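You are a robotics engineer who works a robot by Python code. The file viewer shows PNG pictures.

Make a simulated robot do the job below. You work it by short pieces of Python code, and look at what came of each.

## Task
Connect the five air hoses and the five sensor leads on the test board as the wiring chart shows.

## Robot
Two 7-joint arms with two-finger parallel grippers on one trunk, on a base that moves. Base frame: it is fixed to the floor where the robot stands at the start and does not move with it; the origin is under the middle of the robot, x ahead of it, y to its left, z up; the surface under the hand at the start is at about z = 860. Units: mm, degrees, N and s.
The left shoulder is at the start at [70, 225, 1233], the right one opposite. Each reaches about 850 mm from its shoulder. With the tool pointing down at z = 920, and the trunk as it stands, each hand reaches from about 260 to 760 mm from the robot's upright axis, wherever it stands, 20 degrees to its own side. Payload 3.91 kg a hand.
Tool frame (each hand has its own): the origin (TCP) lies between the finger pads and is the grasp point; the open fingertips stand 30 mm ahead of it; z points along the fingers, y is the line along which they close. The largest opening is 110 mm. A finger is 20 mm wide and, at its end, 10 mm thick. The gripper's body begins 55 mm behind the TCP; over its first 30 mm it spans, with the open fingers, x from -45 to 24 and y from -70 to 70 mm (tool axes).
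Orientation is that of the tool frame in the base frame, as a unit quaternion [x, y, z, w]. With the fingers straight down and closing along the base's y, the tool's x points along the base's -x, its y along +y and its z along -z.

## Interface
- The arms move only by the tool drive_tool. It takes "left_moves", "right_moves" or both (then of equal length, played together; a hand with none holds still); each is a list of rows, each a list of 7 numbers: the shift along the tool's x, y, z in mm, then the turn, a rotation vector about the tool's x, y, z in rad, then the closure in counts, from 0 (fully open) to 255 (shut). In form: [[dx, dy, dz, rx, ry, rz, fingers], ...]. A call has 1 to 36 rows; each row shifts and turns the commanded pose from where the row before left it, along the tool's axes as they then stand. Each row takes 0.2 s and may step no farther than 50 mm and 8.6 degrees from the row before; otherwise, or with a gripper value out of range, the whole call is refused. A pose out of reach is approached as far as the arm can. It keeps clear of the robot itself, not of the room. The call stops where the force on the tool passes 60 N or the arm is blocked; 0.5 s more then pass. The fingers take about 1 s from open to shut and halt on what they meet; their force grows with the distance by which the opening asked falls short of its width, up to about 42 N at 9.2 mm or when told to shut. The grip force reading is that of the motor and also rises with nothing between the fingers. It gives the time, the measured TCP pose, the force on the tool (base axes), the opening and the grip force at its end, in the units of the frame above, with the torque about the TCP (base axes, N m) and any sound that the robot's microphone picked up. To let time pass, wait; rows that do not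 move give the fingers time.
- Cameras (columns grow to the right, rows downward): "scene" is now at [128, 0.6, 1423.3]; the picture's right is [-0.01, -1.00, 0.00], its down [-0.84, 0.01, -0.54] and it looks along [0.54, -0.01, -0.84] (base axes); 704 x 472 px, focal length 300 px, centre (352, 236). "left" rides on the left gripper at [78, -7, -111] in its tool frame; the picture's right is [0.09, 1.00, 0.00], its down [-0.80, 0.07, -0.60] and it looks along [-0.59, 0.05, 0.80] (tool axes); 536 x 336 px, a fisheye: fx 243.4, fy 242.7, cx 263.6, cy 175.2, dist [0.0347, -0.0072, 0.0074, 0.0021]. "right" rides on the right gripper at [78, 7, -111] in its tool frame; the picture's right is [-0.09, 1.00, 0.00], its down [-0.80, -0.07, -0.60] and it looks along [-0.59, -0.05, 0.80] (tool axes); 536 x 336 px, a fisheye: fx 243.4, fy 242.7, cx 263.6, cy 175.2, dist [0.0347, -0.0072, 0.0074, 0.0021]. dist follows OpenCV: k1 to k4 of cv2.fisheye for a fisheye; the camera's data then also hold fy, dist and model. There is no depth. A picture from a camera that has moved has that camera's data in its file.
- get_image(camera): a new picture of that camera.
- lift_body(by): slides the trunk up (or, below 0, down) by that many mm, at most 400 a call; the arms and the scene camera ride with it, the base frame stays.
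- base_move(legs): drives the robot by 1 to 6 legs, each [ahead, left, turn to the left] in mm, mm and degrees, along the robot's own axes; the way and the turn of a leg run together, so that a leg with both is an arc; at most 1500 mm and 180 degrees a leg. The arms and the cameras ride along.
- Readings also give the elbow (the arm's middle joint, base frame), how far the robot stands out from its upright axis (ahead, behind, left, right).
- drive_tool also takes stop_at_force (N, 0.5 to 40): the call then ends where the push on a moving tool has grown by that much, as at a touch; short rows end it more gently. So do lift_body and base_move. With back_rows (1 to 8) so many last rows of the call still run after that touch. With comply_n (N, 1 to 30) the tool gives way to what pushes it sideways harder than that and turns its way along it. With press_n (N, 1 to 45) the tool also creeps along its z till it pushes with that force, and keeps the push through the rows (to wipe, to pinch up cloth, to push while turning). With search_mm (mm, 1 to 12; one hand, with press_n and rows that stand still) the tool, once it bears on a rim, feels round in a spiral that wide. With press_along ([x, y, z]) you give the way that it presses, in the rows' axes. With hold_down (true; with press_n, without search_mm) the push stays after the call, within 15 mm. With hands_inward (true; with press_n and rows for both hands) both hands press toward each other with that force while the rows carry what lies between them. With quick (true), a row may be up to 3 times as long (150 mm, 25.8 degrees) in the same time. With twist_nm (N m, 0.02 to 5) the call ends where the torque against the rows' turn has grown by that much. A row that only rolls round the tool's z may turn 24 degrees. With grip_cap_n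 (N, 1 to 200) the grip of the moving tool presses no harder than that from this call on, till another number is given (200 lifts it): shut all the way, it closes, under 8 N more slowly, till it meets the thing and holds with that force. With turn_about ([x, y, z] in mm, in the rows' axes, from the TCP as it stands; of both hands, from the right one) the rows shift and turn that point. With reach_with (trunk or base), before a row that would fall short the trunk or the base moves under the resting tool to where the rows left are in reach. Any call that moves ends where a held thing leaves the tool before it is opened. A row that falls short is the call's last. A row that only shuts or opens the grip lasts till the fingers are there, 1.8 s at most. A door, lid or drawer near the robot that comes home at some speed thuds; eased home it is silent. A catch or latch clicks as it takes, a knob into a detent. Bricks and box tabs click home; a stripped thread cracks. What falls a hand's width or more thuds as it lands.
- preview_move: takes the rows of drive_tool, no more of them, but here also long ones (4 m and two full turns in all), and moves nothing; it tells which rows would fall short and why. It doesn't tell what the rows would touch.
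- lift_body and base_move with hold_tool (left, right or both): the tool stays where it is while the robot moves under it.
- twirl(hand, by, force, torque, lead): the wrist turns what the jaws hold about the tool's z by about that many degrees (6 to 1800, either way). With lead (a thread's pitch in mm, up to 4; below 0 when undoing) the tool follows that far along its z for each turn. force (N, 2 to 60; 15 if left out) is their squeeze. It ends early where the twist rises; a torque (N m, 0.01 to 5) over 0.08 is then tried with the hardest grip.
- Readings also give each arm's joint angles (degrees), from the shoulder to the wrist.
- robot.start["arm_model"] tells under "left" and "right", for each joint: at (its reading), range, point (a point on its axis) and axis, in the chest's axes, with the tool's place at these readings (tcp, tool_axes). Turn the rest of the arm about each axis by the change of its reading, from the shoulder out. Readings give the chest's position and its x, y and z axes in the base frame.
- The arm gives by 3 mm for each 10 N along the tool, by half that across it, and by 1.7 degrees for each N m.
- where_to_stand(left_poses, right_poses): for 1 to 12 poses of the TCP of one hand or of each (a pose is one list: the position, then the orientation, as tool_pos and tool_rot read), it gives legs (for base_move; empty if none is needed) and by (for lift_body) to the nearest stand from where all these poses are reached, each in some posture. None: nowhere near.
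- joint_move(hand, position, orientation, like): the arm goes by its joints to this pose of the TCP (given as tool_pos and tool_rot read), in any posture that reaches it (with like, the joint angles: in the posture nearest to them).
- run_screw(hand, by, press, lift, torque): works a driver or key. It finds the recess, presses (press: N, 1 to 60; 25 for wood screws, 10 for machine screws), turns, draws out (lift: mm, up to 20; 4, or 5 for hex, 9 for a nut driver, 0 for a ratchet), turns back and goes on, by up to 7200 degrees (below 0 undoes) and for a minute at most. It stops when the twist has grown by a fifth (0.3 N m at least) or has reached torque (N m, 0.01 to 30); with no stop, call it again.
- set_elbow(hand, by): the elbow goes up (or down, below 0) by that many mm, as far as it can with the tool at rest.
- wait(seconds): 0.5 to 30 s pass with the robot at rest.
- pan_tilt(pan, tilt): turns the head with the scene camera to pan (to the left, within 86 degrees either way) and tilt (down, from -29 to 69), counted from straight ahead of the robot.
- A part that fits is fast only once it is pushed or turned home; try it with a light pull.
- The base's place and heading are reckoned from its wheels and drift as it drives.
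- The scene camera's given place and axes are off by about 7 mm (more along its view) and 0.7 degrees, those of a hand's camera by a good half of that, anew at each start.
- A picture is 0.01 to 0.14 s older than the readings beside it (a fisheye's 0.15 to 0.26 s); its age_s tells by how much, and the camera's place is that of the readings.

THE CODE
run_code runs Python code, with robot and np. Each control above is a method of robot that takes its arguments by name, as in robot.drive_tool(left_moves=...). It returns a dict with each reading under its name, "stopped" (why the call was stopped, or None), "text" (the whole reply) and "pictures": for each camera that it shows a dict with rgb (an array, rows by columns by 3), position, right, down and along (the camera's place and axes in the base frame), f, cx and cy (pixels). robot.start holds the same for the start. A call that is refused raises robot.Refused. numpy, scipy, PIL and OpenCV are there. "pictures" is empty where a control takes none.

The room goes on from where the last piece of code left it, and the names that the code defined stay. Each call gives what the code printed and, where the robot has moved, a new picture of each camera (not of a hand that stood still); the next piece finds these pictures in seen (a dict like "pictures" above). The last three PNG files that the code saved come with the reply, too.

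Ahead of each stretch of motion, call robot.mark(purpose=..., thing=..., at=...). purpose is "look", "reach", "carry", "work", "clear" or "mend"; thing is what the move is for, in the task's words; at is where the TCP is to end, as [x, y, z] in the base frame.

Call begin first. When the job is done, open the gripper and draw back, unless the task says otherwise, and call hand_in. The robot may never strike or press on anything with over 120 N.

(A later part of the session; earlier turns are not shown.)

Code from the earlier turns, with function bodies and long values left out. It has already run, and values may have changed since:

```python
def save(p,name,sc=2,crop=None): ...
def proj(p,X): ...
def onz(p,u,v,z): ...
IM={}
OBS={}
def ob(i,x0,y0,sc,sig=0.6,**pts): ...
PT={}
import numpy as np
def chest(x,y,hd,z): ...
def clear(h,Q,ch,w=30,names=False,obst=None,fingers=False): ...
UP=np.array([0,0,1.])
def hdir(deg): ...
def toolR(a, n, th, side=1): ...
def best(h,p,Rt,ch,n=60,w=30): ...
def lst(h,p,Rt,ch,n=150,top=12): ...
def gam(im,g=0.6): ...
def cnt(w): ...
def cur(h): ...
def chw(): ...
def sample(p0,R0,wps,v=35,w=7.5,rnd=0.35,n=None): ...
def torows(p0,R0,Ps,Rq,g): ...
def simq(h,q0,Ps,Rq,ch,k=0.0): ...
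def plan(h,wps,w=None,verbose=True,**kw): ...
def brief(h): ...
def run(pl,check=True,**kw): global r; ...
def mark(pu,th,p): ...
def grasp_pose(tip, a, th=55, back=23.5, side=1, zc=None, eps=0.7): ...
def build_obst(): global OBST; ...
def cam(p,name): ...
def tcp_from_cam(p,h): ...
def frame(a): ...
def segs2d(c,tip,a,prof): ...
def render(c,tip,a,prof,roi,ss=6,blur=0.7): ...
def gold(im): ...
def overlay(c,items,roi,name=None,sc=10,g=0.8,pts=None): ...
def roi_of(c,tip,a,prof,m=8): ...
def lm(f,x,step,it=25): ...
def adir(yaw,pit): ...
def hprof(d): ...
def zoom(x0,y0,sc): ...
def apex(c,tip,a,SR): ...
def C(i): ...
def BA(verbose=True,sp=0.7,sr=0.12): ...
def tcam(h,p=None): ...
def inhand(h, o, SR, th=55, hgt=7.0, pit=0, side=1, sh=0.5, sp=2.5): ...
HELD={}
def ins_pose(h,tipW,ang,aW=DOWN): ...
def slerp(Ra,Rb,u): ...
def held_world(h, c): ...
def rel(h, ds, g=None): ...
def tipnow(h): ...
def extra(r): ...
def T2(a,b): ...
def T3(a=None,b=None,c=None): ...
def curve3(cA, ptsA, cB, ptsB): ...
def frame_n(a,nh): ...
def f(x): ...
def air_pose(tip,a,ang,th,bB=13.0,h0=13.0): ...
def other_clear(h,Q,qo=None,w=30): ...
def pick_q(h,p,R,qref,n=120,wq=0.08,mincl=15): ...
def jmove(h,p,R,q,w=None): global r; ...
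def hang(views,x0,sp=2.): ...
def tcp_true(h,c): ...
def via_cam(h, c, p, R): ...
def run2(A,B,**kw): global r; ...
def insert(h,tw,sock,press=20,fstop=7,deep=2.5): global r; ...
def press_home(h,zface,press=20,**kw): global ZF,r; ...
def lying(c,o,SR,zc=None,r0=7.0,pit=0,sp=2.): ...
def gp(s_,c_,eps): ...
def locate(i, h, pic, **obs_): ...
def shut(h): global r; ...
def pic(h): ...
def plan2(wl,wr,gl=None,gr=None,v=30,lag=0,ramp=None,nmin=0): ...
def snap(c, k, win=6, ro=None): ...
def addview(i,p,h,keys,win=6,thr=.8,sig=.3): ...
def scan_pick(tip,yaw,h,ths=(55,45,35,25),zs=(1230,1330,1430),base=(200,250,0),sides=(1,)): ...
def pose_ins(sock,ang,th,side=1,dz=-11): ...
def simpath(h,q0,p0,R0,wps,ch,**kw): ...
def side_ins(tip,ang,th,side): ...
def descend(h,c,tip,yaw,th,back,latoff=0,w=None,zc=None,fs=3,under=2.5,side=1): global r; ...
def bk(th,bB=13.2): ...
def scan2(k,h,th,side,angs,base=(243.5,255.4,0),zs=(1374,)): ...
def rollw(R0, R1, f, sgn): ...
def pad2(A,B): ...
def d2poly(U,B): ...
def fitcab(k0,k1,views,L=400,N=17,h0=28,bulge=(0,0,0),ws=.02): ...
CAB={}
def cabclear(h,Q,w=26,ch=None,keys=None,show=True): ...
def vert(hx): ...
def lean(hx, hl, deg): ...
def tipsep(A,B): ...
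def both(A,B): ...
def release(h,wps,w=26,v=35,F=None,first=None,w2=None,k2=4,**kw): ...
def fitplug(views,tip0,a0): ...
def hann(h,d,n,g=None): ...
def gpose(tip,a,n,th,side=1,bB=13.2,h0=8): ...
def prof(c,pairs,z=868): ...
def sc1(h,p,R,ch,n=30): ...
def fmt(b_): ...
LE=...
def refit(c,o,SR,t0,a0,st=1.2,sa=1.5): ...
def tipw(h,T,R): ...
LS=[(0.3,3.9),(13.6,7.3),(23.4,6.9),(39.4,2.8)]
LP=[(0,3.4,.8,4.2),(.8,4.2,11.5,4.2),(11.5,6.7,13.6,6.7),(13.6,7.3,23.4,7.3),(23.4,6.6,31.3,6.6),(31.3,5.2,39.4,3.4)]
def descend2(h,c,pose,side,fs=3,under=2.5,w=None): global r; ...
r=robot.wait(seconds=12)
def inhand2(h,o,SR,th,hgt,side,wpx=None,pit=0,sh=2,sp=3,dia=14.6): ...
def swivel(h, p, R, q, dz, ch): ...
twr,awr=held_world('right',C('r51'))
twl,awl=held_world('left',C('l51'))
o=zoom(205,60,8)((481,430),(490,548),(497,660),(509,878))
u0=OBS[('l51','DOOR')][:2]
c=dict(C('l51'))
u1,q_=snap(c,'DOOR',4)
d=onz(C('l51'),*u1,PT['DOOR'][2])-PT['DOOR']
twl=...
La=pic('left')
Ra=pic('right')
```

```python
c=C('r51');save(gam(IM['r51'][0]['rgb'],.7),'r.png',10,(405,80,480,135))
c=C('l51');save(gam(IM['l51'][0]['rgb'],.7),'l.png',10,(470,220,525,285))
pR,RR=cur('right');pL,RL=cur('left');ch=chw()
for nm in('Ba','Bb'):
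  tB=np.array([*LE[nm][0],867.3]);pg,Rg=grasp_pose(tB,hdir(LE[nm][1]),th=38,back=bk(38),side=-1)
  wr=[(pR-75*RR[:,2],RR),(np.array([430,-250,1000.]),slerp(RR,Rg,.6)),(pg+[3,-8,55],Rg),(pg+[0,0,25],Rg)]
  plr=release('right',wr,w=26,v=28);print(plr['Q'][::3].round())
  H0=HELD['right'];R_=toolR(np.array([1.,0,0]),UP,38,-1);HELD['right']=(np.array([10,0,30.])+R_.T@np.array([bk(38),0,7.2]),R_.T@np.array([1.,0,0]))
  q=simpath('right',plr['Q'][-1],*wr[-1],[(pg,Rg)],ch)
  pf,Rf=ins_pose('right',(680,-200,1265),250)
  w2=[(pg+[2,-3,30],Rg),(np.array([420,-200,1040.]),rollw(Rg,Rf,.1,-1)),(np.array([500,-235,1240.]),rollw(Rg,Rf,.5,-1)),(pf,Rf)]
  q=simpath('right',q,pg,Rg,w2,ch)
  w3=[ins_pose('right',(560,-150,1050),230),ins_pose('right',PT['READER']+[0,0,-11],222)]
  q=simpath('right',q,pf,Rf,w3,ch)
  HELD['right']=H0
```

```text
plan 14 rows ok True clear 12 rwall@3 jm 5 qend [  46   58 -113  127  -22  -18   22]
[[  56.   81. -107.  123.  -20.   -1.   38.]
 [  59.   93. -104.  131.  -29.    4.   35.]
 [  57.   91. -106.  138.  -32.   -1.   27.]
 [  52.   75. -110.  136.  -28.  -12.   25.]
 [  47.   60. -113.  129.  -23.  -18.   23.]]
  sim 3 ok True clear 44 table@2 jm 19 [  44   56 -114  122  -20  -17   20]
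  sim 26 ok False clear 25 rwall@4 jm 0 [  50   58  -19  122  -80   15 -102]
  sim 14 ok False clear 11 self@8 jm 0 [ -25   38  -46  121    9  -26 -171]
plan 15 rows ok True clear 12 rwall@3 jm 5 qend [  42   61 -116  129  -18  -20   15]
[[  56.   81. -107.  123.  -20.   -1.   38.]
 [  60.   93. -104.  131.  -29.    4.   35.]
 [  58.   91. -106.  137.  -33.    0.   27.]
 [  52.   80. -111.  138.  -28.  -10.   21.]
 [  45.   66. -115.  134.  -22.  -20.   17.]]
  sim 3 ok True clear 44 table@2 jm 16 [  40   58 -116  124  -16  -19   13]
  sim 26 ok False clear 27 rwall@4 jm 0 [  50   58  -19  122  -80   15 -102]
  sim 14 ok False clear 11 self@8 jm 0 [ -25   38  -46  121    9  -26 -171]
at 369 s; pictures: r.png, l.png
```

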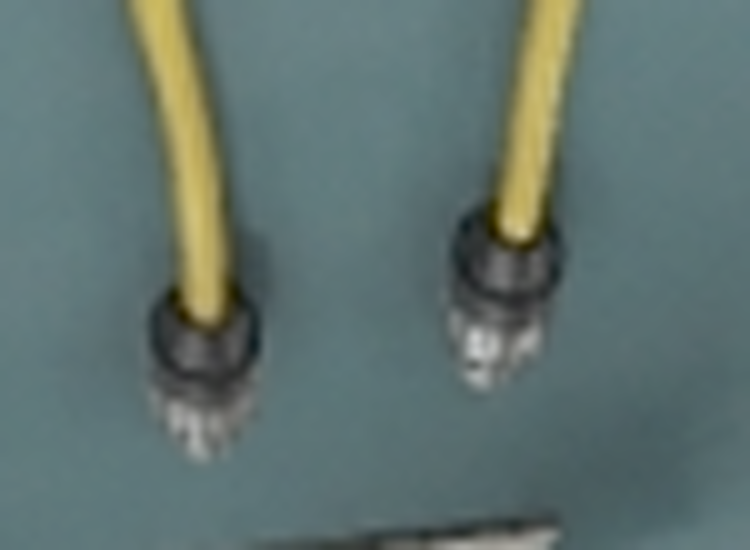

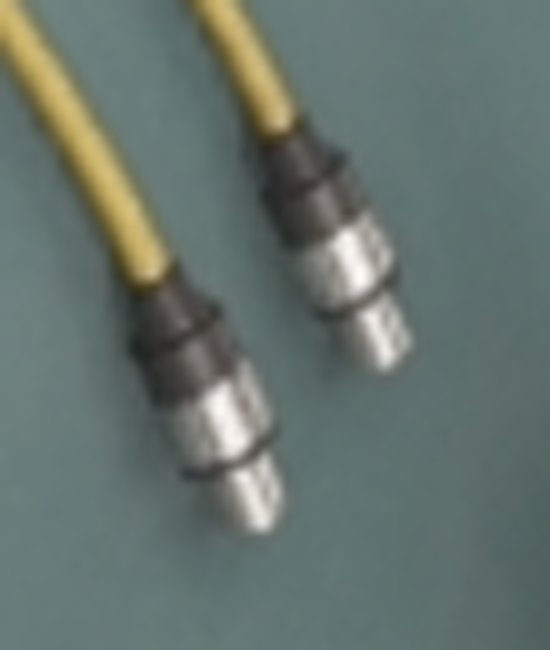

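```python
c=C('l51');zz=zoom(470,220,10)
for nm,o in(('Ba',zz((263,532),(228,468),(205,392),(148,285))),('Bb',zz((392,370),(362,308),(337,233),(278,137)))):
    t_,yw,_=lying(c,o,LS,r0=7.2);LE[nm]=(tuple(t_[:2]),yw)
bx=(227.3+.3,-82.6+.3,-.5)
for z in(1375,1440):
  ch=chest(*bx,z);print('--- z',z)
  for nm in('Ba','Aa'):
    for th in(55,45):
        p,R=grasp_pose(np.array([*LE[nm][0],867.3]),hdir(LE[nm][1]),th=th,back=bk(th),side=1);print(nm,th);lst('right',p,R,ch,150,3)
  for k,a_,th,sd in(('READER',225,55,1),('X4',215,55,1),('X4',270,55,1),('X4',310,55,1),('X4',205,38,-1),('X4',322,38,-1)):
    b_=best('right',*pose_ins(PT[k],a_,th,sd),ch,60);print(k,a_,th,sd,b_ and (b_[0].round().tolist(),b_[1].round(),str(b_[2]),b_[3].round()))
print(robot.start['arm_model']['right'].keys() if isinstance(robot.start['arm_model']['right'],dict) else '')
print(robot.start['arm_model']['right'])
```

```text
lying [ 361.3 -101.7  867.1  107.7   -0.2] res [-0.1  0.6  0.6 -1.8 -0.8  1.3  0.3 -0.1  0.  -0.1]
lying [ 321.8 -112.3  867.3  108.1    0.3] res [ 0.4  0.2 -0.2 -1.9 -1.1  2.   0.8 -0.3  0.1  0.1]
--- z 1375
Ba 55
[  59   51 -137  113   -2   11 -160] cl 20 sens jm 9 elbow [ 459 -532 1260]
[  43   58 -115  113  -15   10 -167] cl 20 sens jm 4 elbow [ 409 -551 1241]
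[-23  39 -26 108 -66  -7 167] cl 20 sens jm 4 elbow [ 217 -489 1149]
Ba 45
[  54   54 -126  119  -13   -4 -161] cl 29 sens jm 11 elbow [ 439 -542 1254]
[  40   58 -109  118  -21   -5 -166] cl 29 sens jm 6 elbow [ 402 -553 1238]
[  65   48 -141  119   -3   -3 -155] cl 29 sens jm 6 elbow [ 479 -521 1271]
Aa 55
[-15  77 -51 104 -57  22 145] cl 23 table jm 26 elbow [ 286 -596 1293]
[  8  80 -77 104 -51  24 148] cl 23 table jm 23 elbow [ 307 -599 1304]
[  29   80 -101  105  -46   26  151] cl 23 table jm 21 elbow [ 324 -599 1311]
Aa 45
[-26  84 -44 113 -46  12 151] cl 22 rwall jm 20 elbow [ 286 -603 1325]
[-49  75 -14 112 -56   8 147] cl 27 rwall jm 17 elbow [ 246 -596 1307]
[ -8  85 -63 114 -43  13 152] cl 21 rwall jm 19 elbow [ 296 -604 1329]
READER 225 55 1 ([-38.0, 8.0, -23.0, 125.0, -10.0, -54.0, -15.0], np.float64(45.0), 'self', np.float64(19.0))
X4 215 55 1 ([-17.0, 25.0, -5.0, 120.0, -51.0, -49.0, 38.0], np.float64(67.0), 'ybox', np.float64(24.0))
X4 270 55 1 ([59.0, 60.0, -88.0, 102.0, -48.0, 9.0, 36.0], np.float64(67.0), 'ybox', np.float64(36.0))
X4 310 55 1 ([80.0, 39.0, -110.0, 81.0, -62.0, 31.0, 2.0], np.float64(67.0), 'ybox', np.float64(22.0))
X4 205 38 -1 ([57.0, 63.0, -123.0, 122.0, 31.0, -35.0, -119.0], np.float64(40.0), 'ybox', np.float64(22.0))
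X4 322 38 -1 ([78.0, 17.0, -126.0, 47.0, -77.0, 65.0, 149.0], np.float64(49.0), 'ybox', np.float64(7.0))
--- z 1440
Ba 55
[-17  36 -33  93 -61  -4 158] cl 20 sens jm 13 elbow [ 238 -474 1196]
[  49   44 -133   99    2   16 -161] cl 20 sens jm 11 elbow [ 457 -505 1282]
[ -8  44 -50  95 -50   3 165] cl 20 sens jm 6 elbow [ 276 -504 1214]
Ba 45
[-27  24 -17  99 -68 -26 154] cl 29 sens jm 15 elbow [ 185 -424 1186]
[  54   42 -137  105   -1    1 -158] cl 29 sens jm 10 elbow [ 475 -499 1293]
[-20  37 -33 101 -57 -17 162] cl 29 sens jm 9 elbow [ 226 -476 1201]
Aa 55
[ 13  69 -85  89 -49  26 145] cl 23 table jm 27 elbow [ 324 -579 1315]
[ -1  67 -66  88 -57  22 140] cl 23 table jm 26 elbow [ 299 -575 1304]
[  31   68 -109   91  -39   30  151] cl 23 table jm 21 elbow [ 353 -579 1326]
Aa 45
[-19  70 -47  98 -52   9 143] cl 38 table jm 29 elbow [ 268 -583 1324]
[-30  64 -30  97 -61   4 138] cl 38 table jm 23 elbow [ 238 -571 1309]
[  6  74 -80 100 -42  14 149] cl 36 rwall jm 23 elbow [ 308 -590 1339]
READER 225 55 1 ([35.0, 45.0, -104.0, 113.0, 7.0, -43.0, 54.0], np.float64(68.0), 'sens', np.float64(31.0))
X4 215 55 1 ([56.0, 59.0, -109.0, 112.0, -7.0, -31.0, 75.0], np.float64(67.0), 'ybox', np.float64(32.0))
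X4 270 55 1 ([41.0, 53.0, -71.0, 91.0, -51.0, 4.0, 24.0], np.float64(67.0), 'ybox', np.float64(33.0))
X4 310 55 1 ([71.0, 33.0, -109.0, 70.0, -59.0, 30.0, -3.0], np.float64(67.0), 'ybox', np.float64(25.0))
X4 205 38 -1 ([-10.0, 50.0, -48.0, 110.0, 13.0, -23.0, -144.0], np.float64(40.0), 'ybox', np.float64(28.0))
X4 322 38 -1 ([70.0, 8.0, -139.0, 32.0, -65.0, 77.0, 153.0], np.float64(49.0), 'ybox', np.float64(8.0))
dict_keys(['at', 'range', 'point', 'axis', 'slides', 'tcp', 'tool_axes'])
{'at': [140.33, 24.3, -89.87, 119.7, -83.64, 49.97, -171.59], 'range': [[-66.0, 170.0], [-23.0, 147.0], [-147.0, 147.0], [2.0, 144.0], [-84.0, 84.0], [-115.0, 115.0], [-172.0, 172.0]], 'point': [[66.6, -156.4, 0.2], [66.6, -226.4, 0.1], [118.8, -263.5, 63.4], [245.8, -331.9, 217.3], [240.9, -46.3, 212.7], [298.0, -37.8, 164.7], [298.2, -37.7, 109.7]], 'axis': [[0.0, -1.0, -0.0011], [0.7715, 0.0007, -0.6363], [0.5799, -0.4124, 0.7026], [-0.772, -0.0027, 0.6356], [0.6326, 0.0932, 0.7688], [-0.1464, 0.9892, 0.0006], [0.0047, 0.0013, -1.0]], 'slides': [False, False, False, False, False, False, False], 'tcp': [298.8, -37.6, -25.3], 'tool_axes': [[-1.0, -0.0001, -0.0047], [-0.0001, 1.0, 0.0013], [0.0047, 0.0013, -1.0]]}
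at 369 s; pictures: none, as the robot has not moved
```

```python
c=C('l50');zz=zoom(270,0,4)
for nm,t_,e_ in(('Aa',(564,550),(534,514)),('Ab',(588,527),(556,493))):
    T=onz(c,*zz(t_)[0],868);E=onz(c,*zz(e_)[0],868);print(nm,T,np.degrees(np.arctan2(*(T-E)[1::-1])).round(1))
for z in(1375,1440):
  ch=chest(*bx,z);print('--- z',z,'th/side 55+ 45+ 35+ 25+ | 45- 35- 25-')
  for pos in((260,-335),(320,-335),(330,-130)):
    for yw in(135,160,185):
        print(pos,yw,' '.join(fmt(sc1('right',*grasp_pose(np.array([*pos,867.3]),hdir(yw),th=th,back=bk(th),side=sd),ch,50)) for th,sd in((55,1),(45,1),(35,1),(25,1),(45,-1),(35,-1),(25,-1))))
  for k,a_,th,sd in(('DOOR',250,55,1),('DOOR',280,55,1),('DOOR',300,55,1),('DOOR',270,38,-1),('DOOR',240,38,-1),('X3',290,55,1),('X3',310,55,1),('X3',300,38,-1),('X3',210,35,-1),('X3',300,35,1),('X3',315,35,1)):
    b_=best('right',*pose_ins(PT[k],a_,th,sd),ch,60);print(k,a_,th,sd,b_ and (b_[0].round().astype(int).tolist(),int(b_[1]),str(b_[2]),int(b_[3])))
```

```text
Aa [ 253.  -320.3  868. ] 122.7
Ab [ 219.3 -346.6  868. ] 127.6
--- z 1375 th/side 55+ 45+ 35+ 25+ | 45- 35- 25-
(260, -335) 135  23/25  25/25  20/20  19/17  25/27  21/23  19/17
(260, -335) 160  23/21  38/21  36/23  28/17  25/21  36/23  30/17
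(260, -335) 185  23/6   38/10  52/17  55/17  16/16  37/14  57/17
(320, -335) 135  21/20  30/20  27/19  29/19  25/25  25/28  33/21
(320, -335) 160   4/17  24/22  41/22  37/22   4/22  19/24  36/22
(320, -335) 185  10/11  31/11  49/9   64/19 -14/16  11/18  35/21
(330, -130) 135  10/4   27/6   41/6   54/7    3/31  25/25  50/21
(330, -130) 160   5/8   24/3   41/6   27/14 -14/21  11/25  36/24
(330, -130) 185   7/11  28/8   44/4   50/7  -14/21  11/23  32/22
DOOR 250 55 1 ([-42, 59, 10, 117, -54, -3, 20], 55, 'rwall', 24)
DOOR 280 55 1 ([28, 79, -66, 108, -51, 15, 9], 29, 'rwall', 32)
DOOR 300 55 1 ([70, 70, -109, 102, -56, 21, -3], 47, 'rwall', 28)
DOOR 270 38 -1 ([78, 80, -133, 102, -20, 38, -160], 28, 'rwall', 12)
DOOR 240 38 -1 ([-30, 90, -38, 113, 8, 20, -142], 19, 'rwall', 30)
X3 290 55 1 ([75, 46, -105, 92, -50, 21, 26], 66, 'ybox', 34)
X3 310 55 1 ([79, 35, -109, 80, -60, 30, 7], 66, 'ybox', 23)
X3 300 38 -1 ([88, 34, -137, 80, -17, 54, -148], 30, 'ybox', 10)
X3 210 35 -1 ([54, 58, -120, 119, 33, -33, -122], 25, 'ybox', 24)
X3 300 35 1 ([69, 37, -103, 70, -58, 48, 3], 42, 'ybox', 25)
X3 315 35 1 ([78, 22, -122, 57, -61, 64, -9], 42, 'ybox', 23)
--- z 1440 th/side 55+ 45+ 35+ 25+ | 45- 35- 25-
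(260, -335) 135  23/25  38/26  33/25  28/24  25/32  33/37  35/29
(260, -335) 160  23/25  38/26  52/25  46/30  25/28  48/31  50/25
(260, -335) 185  23/15  38/18  52/21  64/30  16/16  37/21  63/28
(320, -335) 135  21/25  30/25  41/25  53/21  25/31  41/40  45/28
(320, -335) 160   4/21  24/24  41/26  56/25   4/22  19/30  40/34
(320, -335) 185  10/14  31/15  49/19  64/26 -14/18  11/22  35/25
(330, -130) 135  10/11  27/5   41/11  54/14   3/40  25/33  50/33
(330, -130) 160   5/13  24/7   41/9   35/22 -14/24  11/30  36/28
(330, -130) 185   7/16  28/14  44/11  44/16 -14/18  11/19  32/18
DOOR 250 55 1 ([40, 80, -101, 108, -13, 7, 33], 28, 'rwall', 36)
DOOR 280 55 1 ([32, 72, -78, 97, -45, 15, 5], 43, 'rwall', 38)
DOOR 300 55 1 ([48, 64, -90, 89, -58, 17, -11], 63, 'rwall', 26)
DOOR 270 38 -1 ([60, 70, -125, 90, -10, 40, -158], 46, 'rwall', 13)
DOOR 240 38 -1 ([39, 78, -114, 100, 17, 21, -139], 31, 'rwall', 32)
X3 290 55 1 ([71, 40, -111, 83, -42, 22, 23], 66, 'ybox', 36)
X3 310 55 1 ([70, 29, -108, 69, -59, 29, 0], 66, 'ybox', 25)
X3 300 38 -1 ([79, 27, -140, 68, -7, 56, -145], 30, 'ybox', 6)
X3 210 35 -1 ([12, 53, -76, 107, 23, -22, -137], 25, 'ybox', 34)
X3 300 35 1 ([65, 29, -109, 56, -53, 53, -1], 42, 'ybox', 31)
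X3 315 35 1 ([69, 11, -129, 36, -61, 72, -17], 42, 'ybox', 18)
at 369 s; pictures: none, as the robot has not moved
```

```python
pR,RR=cur('right');pL,RL=cur('left')
plr=release('right',[(pR-62*RR[:,2]+[-4,4,0],RR)],w=26,v=20);pll=release('left',[(pL-110*RL[:,2]+[15,0,0],RL)],w=26,v=26)
cabclear('left',pll['Q']);both(pll,plr);pad2(pll,plr)
mark('clear','let go of the TUNNEL lead',plr['Ps'][-1])
run2(pll,plr)
if not r.get('heard'):
    r=robot.lift_body(by=55);brief('left');brief('right')
Sa=pic('scene');save(Sa,'s.png',5,(330,210,550,400))
```

```text
plan 5 rows ok True clear 13 rwall@4 jm 15 qend [  59   91 -105  129  -26    3   37]
plan 6 rows ok True clear 20 ybox@0 jm 38 qend [  70   33 -105   86  -20   31 -134]
  cables {'h3': (148, 4, 77), 'h1': (120, 1, 74), 'h2': (91, 1, 74), 'h4': (96, 0, 77), 'h5': (53, 3, 78)}
between arms 74.0 0
left t 372.2 stop None pos [ 678.6 -139.  1012.9] F [0.1, 0.2, 0.0] w 26.4 gf 0.1 q [  71   34 -104   89  -22   28 -133] elb [542.9, 290.0, 1283.2] chest z 1377.2 {}
  err [-3.  -1.6  1.6]
right t 372.2 stop None pos [ 513.8 -301.2  982.6] F [-0.3, 0.2, -0.8] w 26.5 gf 0.1 q [  57   92 -104  130  -26    2   37] elb [304.0, -607.7, 1366.3] chest z 1377.2 {}
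  err [ 1.8 -0.7 -0.3]
left t 373.5 stop None pos [ 680.4 -138.8 1066.4] F [0.0, 0.1, -0.4] w 26.4 gf 0.1 q [  71   34 -104   89  -22   28 -133] elb [545.1, 289.2, 1337.4] chest z 1430.9 {}
right t 373.5 stop None pos [ 514.1 -300.3 1036. ] F [-0.6, 0.2, 0.4] w 26.5 gf 0.1 q [  59   92 -106  130  -26    3   36] elb [305.6, -609.5, 1422.2] chest z 1430.9 {}
at 373 s; pictures: scene, right, left, s.png
```

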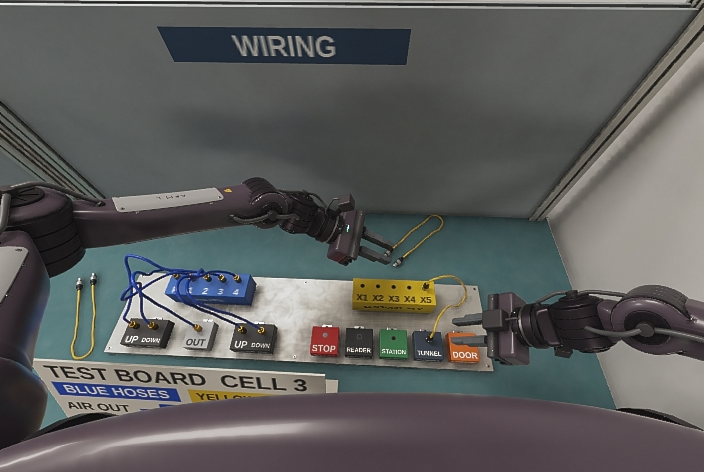

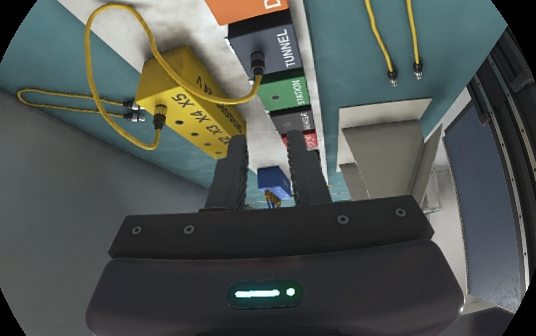

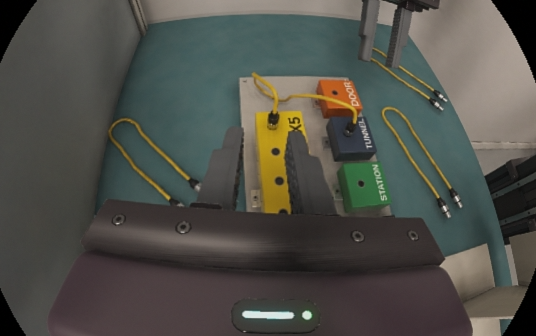

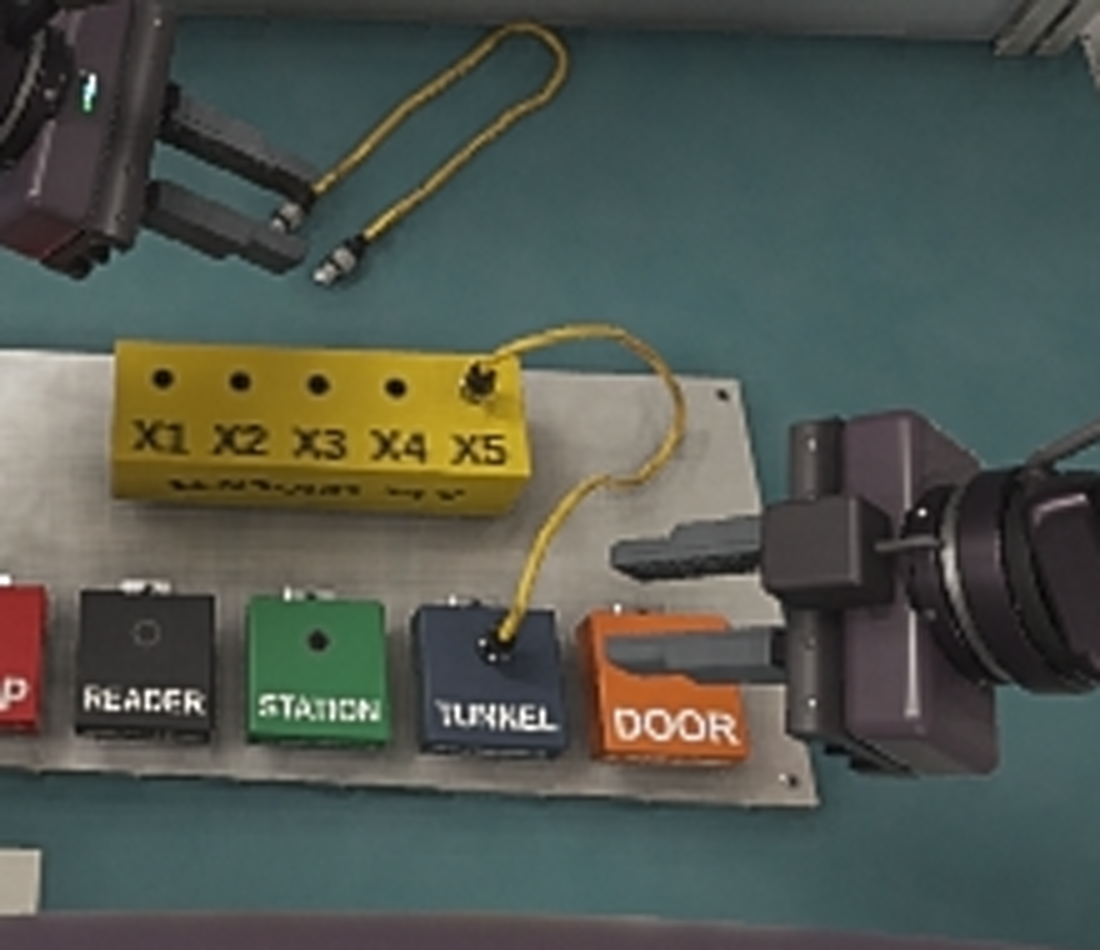

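```python
La=pic('left');Ra=pic('right')
addview('l52',La,'left',['DOOR','STATION','X4','X3']);addview('r52',Ra,'right',['X4','X3','X2','X1','STATION']);addview('s52',Sa,'scene',['X1','X2','X3','X4','STOP','STATION'],win=3);BA(False,sp=1.5,sr=.25)
z5=zoom(330,210,5)
CAB['l1']=fitcab('TUNNEL','X5',[(C('r52'),np.array([(257,75),(254,92),(240,100),(215,99),(180,82),(155,50),(142,17),(115,4),(90,16),(86,55),(96,100),(122,135),(148,148),(157,140),(159,127)],float)),(C('s52'),z5((502,640),(530,560),(580,488),(630,480),(675,440),(672,380),(620,332),(560,335),(500,352),(484,370)))],bulge=(30,-110,-170),N=21,ws=.01)
save(gam(La['rgb'],.7),'l.png',14,(420,78,460,118))
```

```text
l52 DOOR [-0.2, -0.4] q47.0; STATION [-0.3, -0.8] q26.4; X4 [0.0, -0.8] q92.7; X3 [-0.1, -1.1] q38.2
r52 X4 [-0.2, 1.1] q39.9; X3 [-0.3, 1.1] q26.7; X2 [-0.2, 1.0] q10.8; X1 [-0.3, 0.9] q8.4; STATION [-0.4, 0.9] q15.0
s52 X1 [0.5, 0.0] q46.3; X2 [0.4, 0.1] q48.0; X3 [0.5, 0.0] q48.1; X4 [0.4, 0.0] q71.0; STOP [0.5, -0.3] q13.7; STATION [0.5, 0.0] q26.3
TUNNEL X5 cost 36.9 L 493 [[530, -254, 930], [560, -268, 958], [594, -298, 938], [609, -327, 900], [630, -362, 874], [654, -363, 907], [654, -358, 924], [637, -345, 967], [667, -326, 952], [652, -291, 982], [645, -257, 960]]
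at 373 s; pictures: l.png
```

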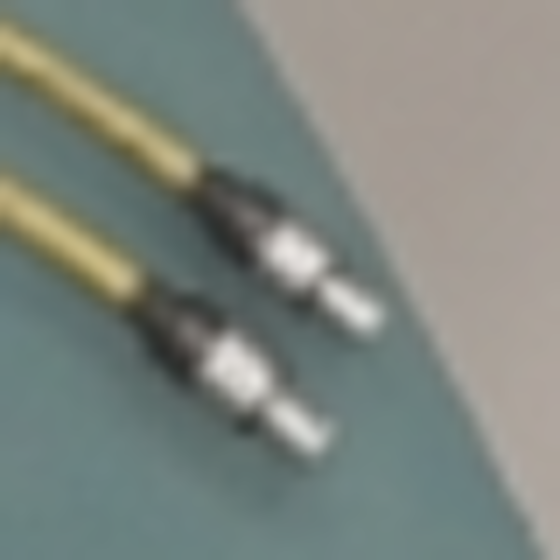

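```python
CAB['l1']=np.array([(530,-254,930),(535,-256,955),(560,-268,962),(594,-298,938),(609,-327,900),(630,-362,874),(654,-363,907),(660,-345,950),(655,-315,985),(650,-280,988),(645,-257,960)],float)
c=C('l52');zz=zoom(420,78,14)
for nm,o in(('Aa',zz((325,445),(268,392),(213,345),(135,293))),('Ab',zz((380,325),(322,278),(268,232),(195,182)))):
    t_,yw,_=lying(c,o,LS,r0=7.2);LE[nm]=(tuple(t_[:2]),yw)
pR,RR=cur('right');pL,RL=cur('left')
tA=np.array([*LE['Aa'][0],867.3]);pg,Rg=grasp_pose(tA,hdir(LE['Aa'][1]),th=55,back=bk(55),side=1)
wr=[(np.array([430,-320,1000.]),rollw(RR,Rg,.4,1)),(np.array([320,-345,965.]),rollw(RR,Rg,.85,1)),(pg+[3,-4,48],Rg),(pg+[0,0,25],Rg)]
wl=[(np.array([680,-45,1080.]),RL)]
A,B=plan2(wl,wr,v=28,ramp=2);cabclear('right',B['Q']);cabclear('left',A['Q']);print(B['Q'][::3].round());print(clear('right',B['Q'],chw(),26).round())
```

```text
lying [ 247.4 -323.6  867.3  130.2    0.4] res [ 0.3 -0.4 -0.6 -0.   0.5  1.4 -0.2 -1.  -0.   0.2]
lying [ 216.3 -348.4  867.4  130.8    0.5] res [-0.1 -0.2 -0.5 -0.3  0.8  1.3 -0.2 -0.7  0.   0.3]
plan 22 rows ok True clear 127 ybox@0 jm 34 qend [  74   47 -107   93  -24   37 -138]
plan 22 rows ok True clear 12 rwall@0 jm 15 qend [  41   73 -118  100  -39   27  153]
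between arms 174.0 0
  cables {'h3': (540, 0, 10), 'h1': (612, 0, 10), 'h2': (559, 0, 10), 'h4': (444, 0, 10), 'h5': (444, 0, 10), 'l1': (55, 0, 1)}
  cables {'h3': (170, 21, 80), 'h1': (162, 21, 79), 'h2': (132, 21, 79), 'h4': (135, 21, 34), 'h5': (92, 21, 80), 'l1': (131, 0, 10)}
[[  59.   91. -106.  129.  -27.    3.   40.]
 [  58.   91. -107.  128.  -31.    6.   59.]
 [  56.   90. -108.  125.  -34.   11.   76.]
 [  55.   89. -110.  122.  -37.   15.   94.]
 [  53.   87. -112.  120.  -40.   16.  111.]
 [  50.   85. -114.  116.  -42.   20.  128.]
 [  47.   81. -116.  109.  -43.   24.  143.]
 [  41.   73. -118.  100.  -39.   27.  153.]]
[12. 12. 12. 12. 12. 12. 12. 12. 13. 13. 13. 13. 14. 14. 15. 16. 17. 18. 20. 23. 29. 33.]
at 373 s; pictures: none, as the robot has not moved
```

```python
mark('reach','plug of the DOOR lead',pg)
run2(A,B)
Ra=pic('right');save(gam(Ra['rgb'],.7),'r.png',10,(225,115,315,212))
```

```text
left t 378.8 stop None pos [ 679.1  -43.9 1079.6] F [0.1, -0.4, 0.3] w 26.4 gf 0.1 q [  74   47 -106   94  -24   36 -138] elb [505.0, 348.0, 1366.3] chest z 1430.5 {}
  err [-0.9  1.1 -0.4]
right t 378.8 stop None pos [ 275.9 -356.9  911.2] F [0.1, 0.1, -0.4] w 26.5 gf 0.1 q [  40   74 -117  100  -40   27  152] elb [358.3, -591.9, 1343.3] chest z 1430.5 {}
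  err [ 0.4 -0.1  0.1]
at 379 s; pictures: scene, right, left, r.png
```

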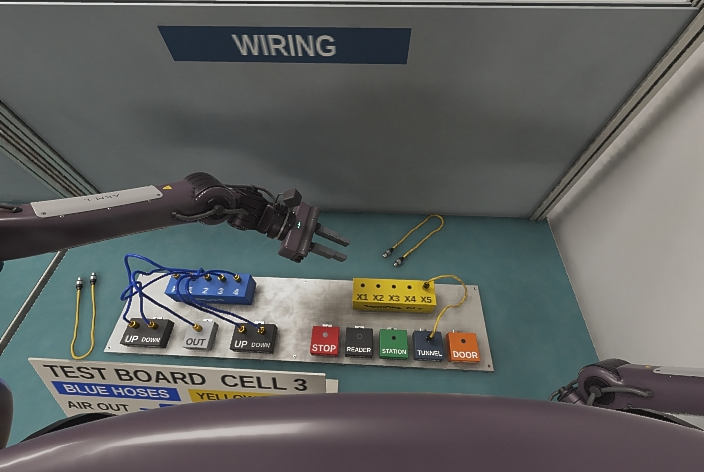

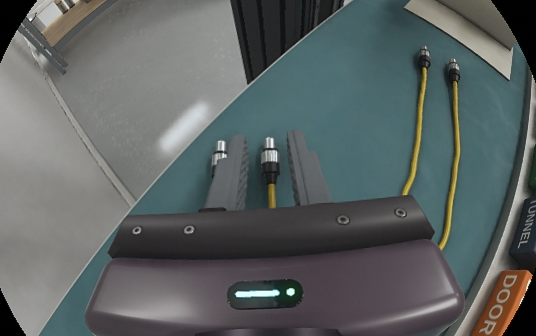

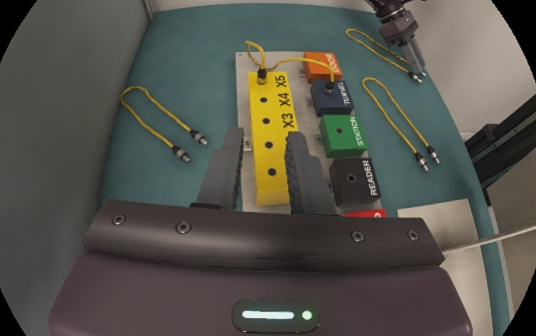

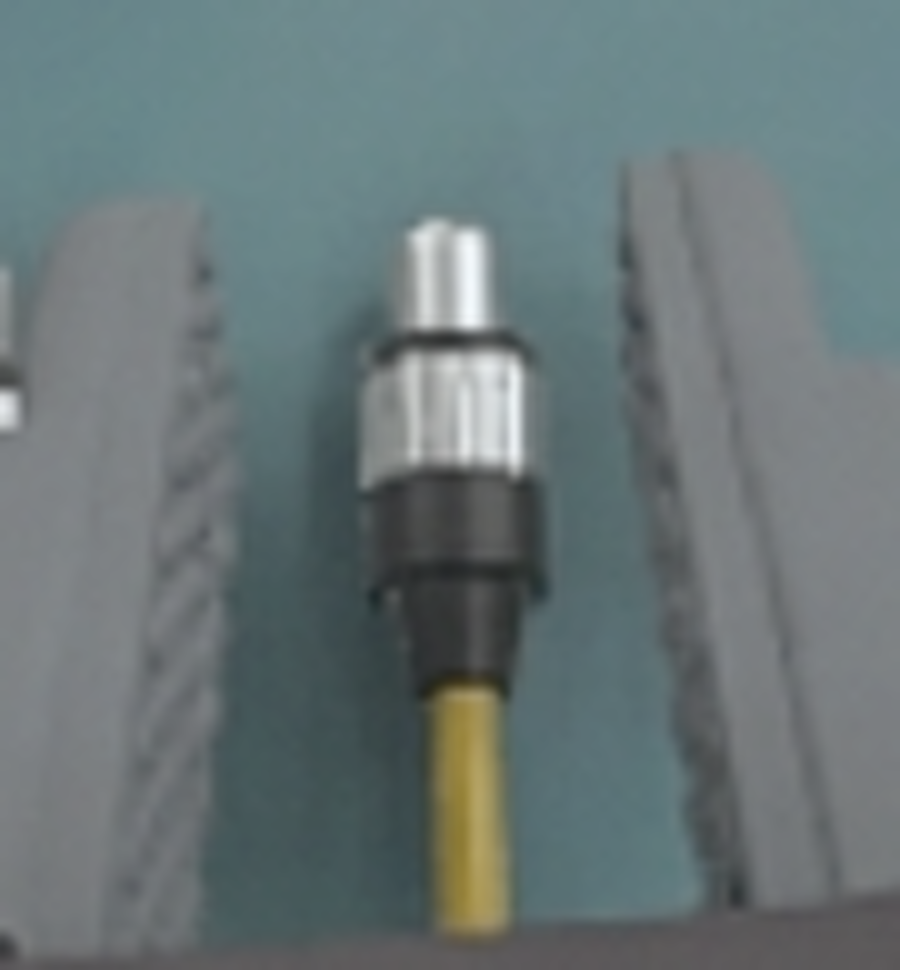

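```python
cr=cam(Ra,'right');o=zoom(225,115,10)((444,219),(450,349),(456,468),(466,685))
tip,yaw,pit=lying(cr,o,LS,r0=7.2)
dz=descend('right',cr,tip,yaw,55,bk(55)+.6)
if dz<4: shut('right')
Ra=pic('right');save(gam(Ra['rgb'],.7),'r.png',10,(222,100,312,205))
```

```text
lying [ 249.4 -324.5  866.8  128.9   -0.9] res [-0.  -0.3  0.  -0.2 -0.  -0.   0.   0.4 -0.2 -0.5]
corner z 860.5 [0.2, -0.6, 2.3] stopped in row 11  xy err [-1.6 -1.4] [  37.   69. -117.   95.  -36.   29.  153.]
shut 12.0 41.2 [0.6, -0.5, 2.5]
at 382 s; pictures: scene, right, r.png
```

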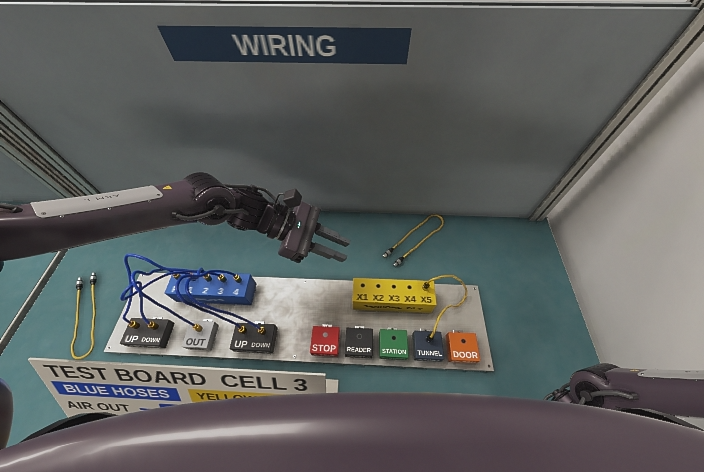

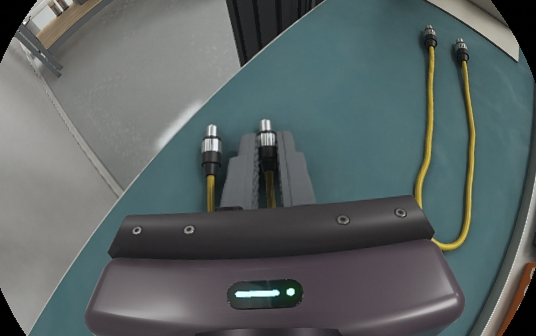

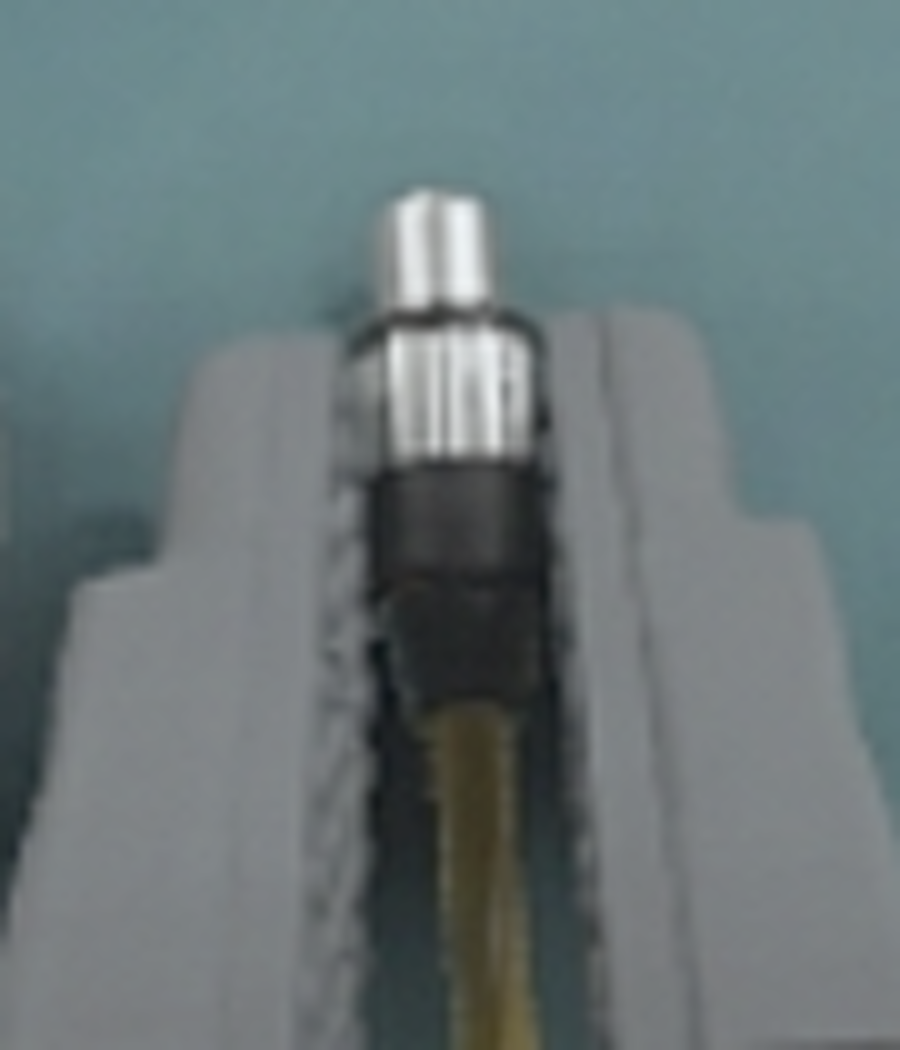

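```python
o=zoom(222,100,10)((435,188),(445,325),(453,458),(468,703))
HELD['right']=inhand2('right',o,LS,55,7,1,sh=.6);print(HELD['right'])
p0,R0=cur('right');hr=242
pf,Rf=ins_pose('right',PT['DOOR']+[0,0,7],hr)
wr=[(p0+[4,-3,28],R0),tipw('right',(345,-375,940),rollw(R0,Rf,.35,-1)),tipw('right',(470,-372,945),rollw(R0,Rf,.9,-1)),tipw('right',PT['DOOR']+[-7,-6,20],Rf),(pf,Rf)]
pl=plan('right',wr,v=24,ramp=3);cabclear('right',pl['Q'],13,keys=['l1']);print(pl['Q'][::4].round())
mark('carry','DOOR lead plug to the DOOR sensor',pf)
run(pl)
Ra=pic('right');La=pic('left');addview('r53',Ra,'right',['DOOR','STATION','X4','X3'],win=7);addview('l53',La,'left',['X1','X2','X3','X4','STATION','READER']);print(proj(C('r53'),PT['DOOR']))
save(gam(Ra['rgb'],.7),'r.png',8,(205,60,325,180));save(gam(La['rgb'],.7),'l.png',7,(290,10,450,130))
```

```text
inhand [26.1  6.9 -0.1 -1.7 -0.2] res [ 0.1 -0.  -0.2 -0.2 -0.1 -0.5  0.1  0.8 -0.2 -0.6 -0.1 -0.1  0. ] width px 21.3
(array([10.1,  0.2, 47.7]), array([0.5, 0. , 0.8]))
plan 24 rows ok True clear 13 rwall@11 jm 19 qend [  51   85 -111  117  -10   -1   40]
  cables {'l1': (61, 23, 0)}
[[  38.   71. -116.   96.  -37.   29.  153.]
 [  46.   82. -115.  106.  -41.   25.  135.]
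 [  51.   93. -112.  111.  -41.   25.  109.]
 [  52.   96. -110.  117.  -37.   16.   88.]
 [  52.   99. -109.  121.  -27.    9.   64.]
 [  52.   94. -111.  121.  -15.    3.   43.]]
right t 387.5 stop None pos [ 518.9 -350.3  954.3] F [-0.3, 0.1, -0.2] w 12.0 gf 41.7 q [  49   86 -109  118  -10   -2   39] elb [328.3, -610.0, 1400.4] chest z 1429.0 {}
  err [ 1.4 -0.3 -0.6] rot [-0.3 -0.3 -0.2]
r53 DOOR [-0.3, -3.2] q4.4; STATION [0.4, -1.7] q3.7; X4 [6.2, -1.1] q0.6; X3 [-2.6, -3.9] q0.6
l53 X1 [1.0, 0.2] q74.2; X2 [1.0, 0.3] q109.1; X3 [0.9, 0.3] q120.1; X4 [0.8, 0.4] q101.8; STATION [0.5, 0.2] q22.6; READER [0.3, 0.2] q8.5
[266.6 113.9]
at 387 s; pictures: scene, right, r.png, l.png
```

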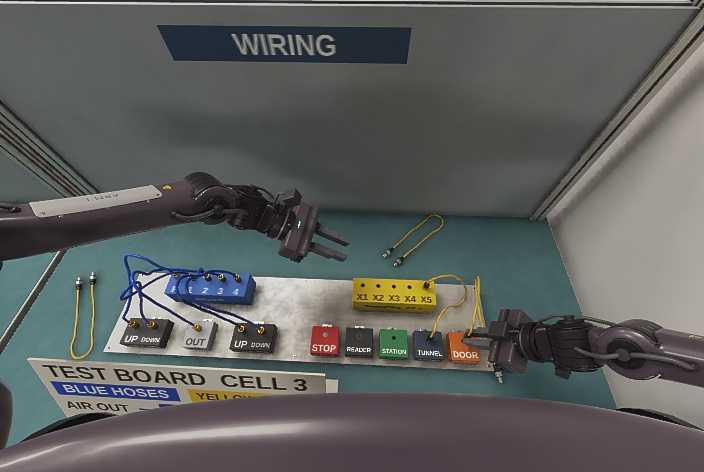

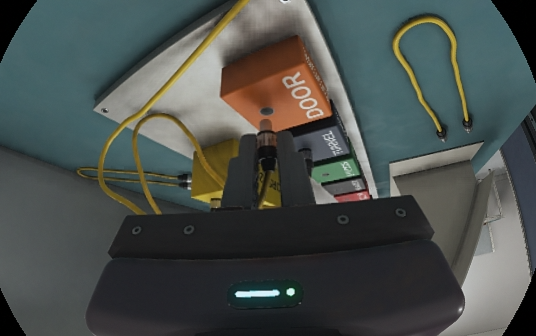

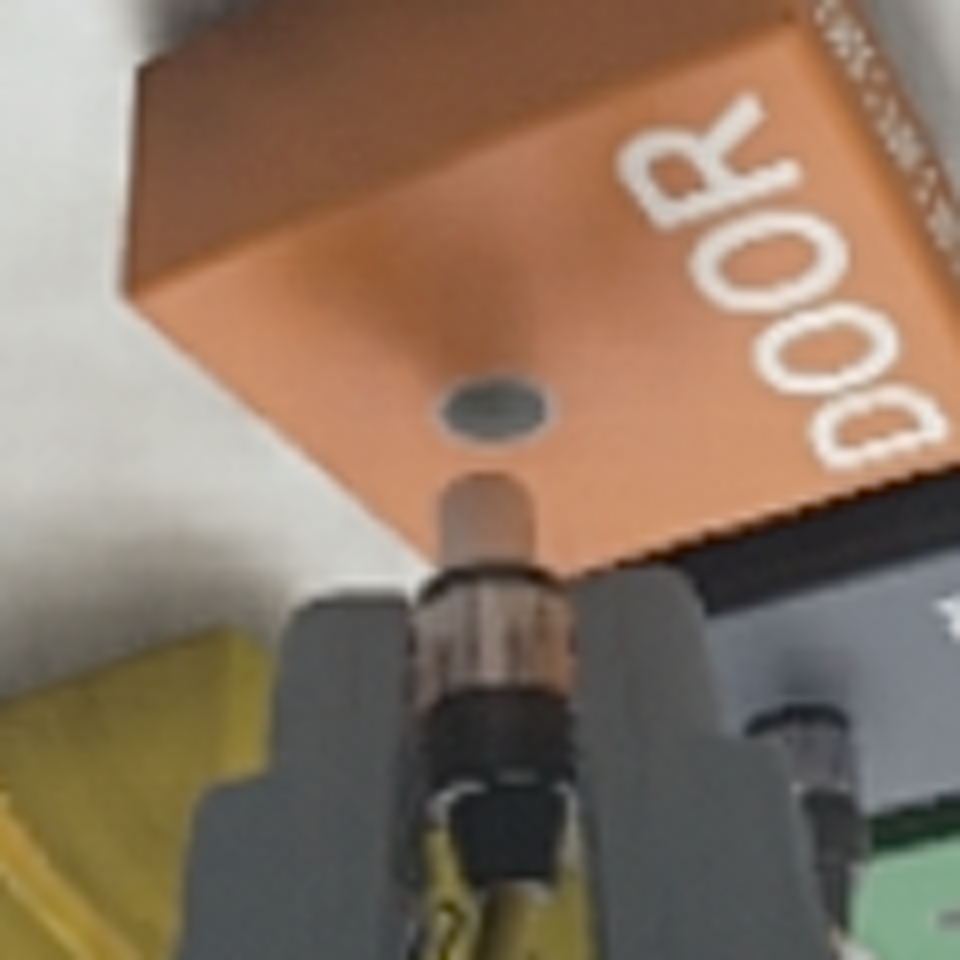

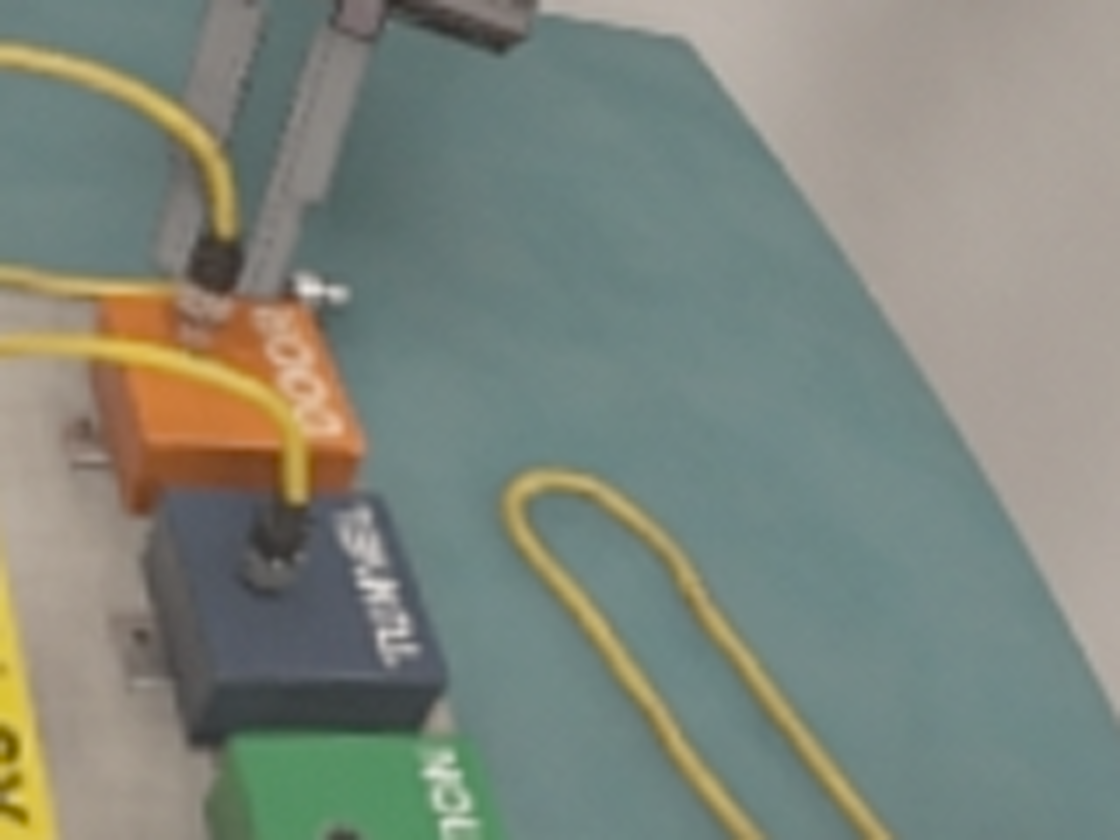

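```python
ob('r53',205,60,8,sig=.25,DOOR=(494,408));BA(False,sp=1.5,sr=.25)
tw,aw=held_world('right',C('r53'));print(tw,aw.round(3),PT['DOOR']-tw,'reading',tipnow('right'))
o=zoom(205,60,8)((484,470),(491,583),(497,688),(508,884));print(o-apex(tcam('right'),*HELD['right'],LS))
overlay(C('l53'),[(tw,aw,LP)],(303,35,338,70),name='l.png',sc=16)
mark('work','push the lead plug into the DOOR sensor',cur('right')[0]+[0,0,-19])
ok=insert('right',tw,PT['DOOR'])
Ra=pic('right');La=pic('left');Sa=pic('scene');save(gam(Ra['rgb'],.7),'r.png',2);save(Sa,'s.png',6,(400,260,540,395))
```

```text
[ 527.4 -334.1  910.5] [ 0. -0. -1.] [-1.7 -0.4 -8.3] reading [ 527.7 -334.7  908.8]
[[-0.  -0. ]
 [-0.   0.5]
 [-0.1  0.4]
 [-0.3 -0.1]]
depth 5.0 [0.0, 1.7, -2.9] None stopped in row 11 (r
pressed depth 12.6 [-3.2, -2.7, 17.6] HEARD snap None
at 391 s; pictures: scene, right, l.png, r.png, s.png
```

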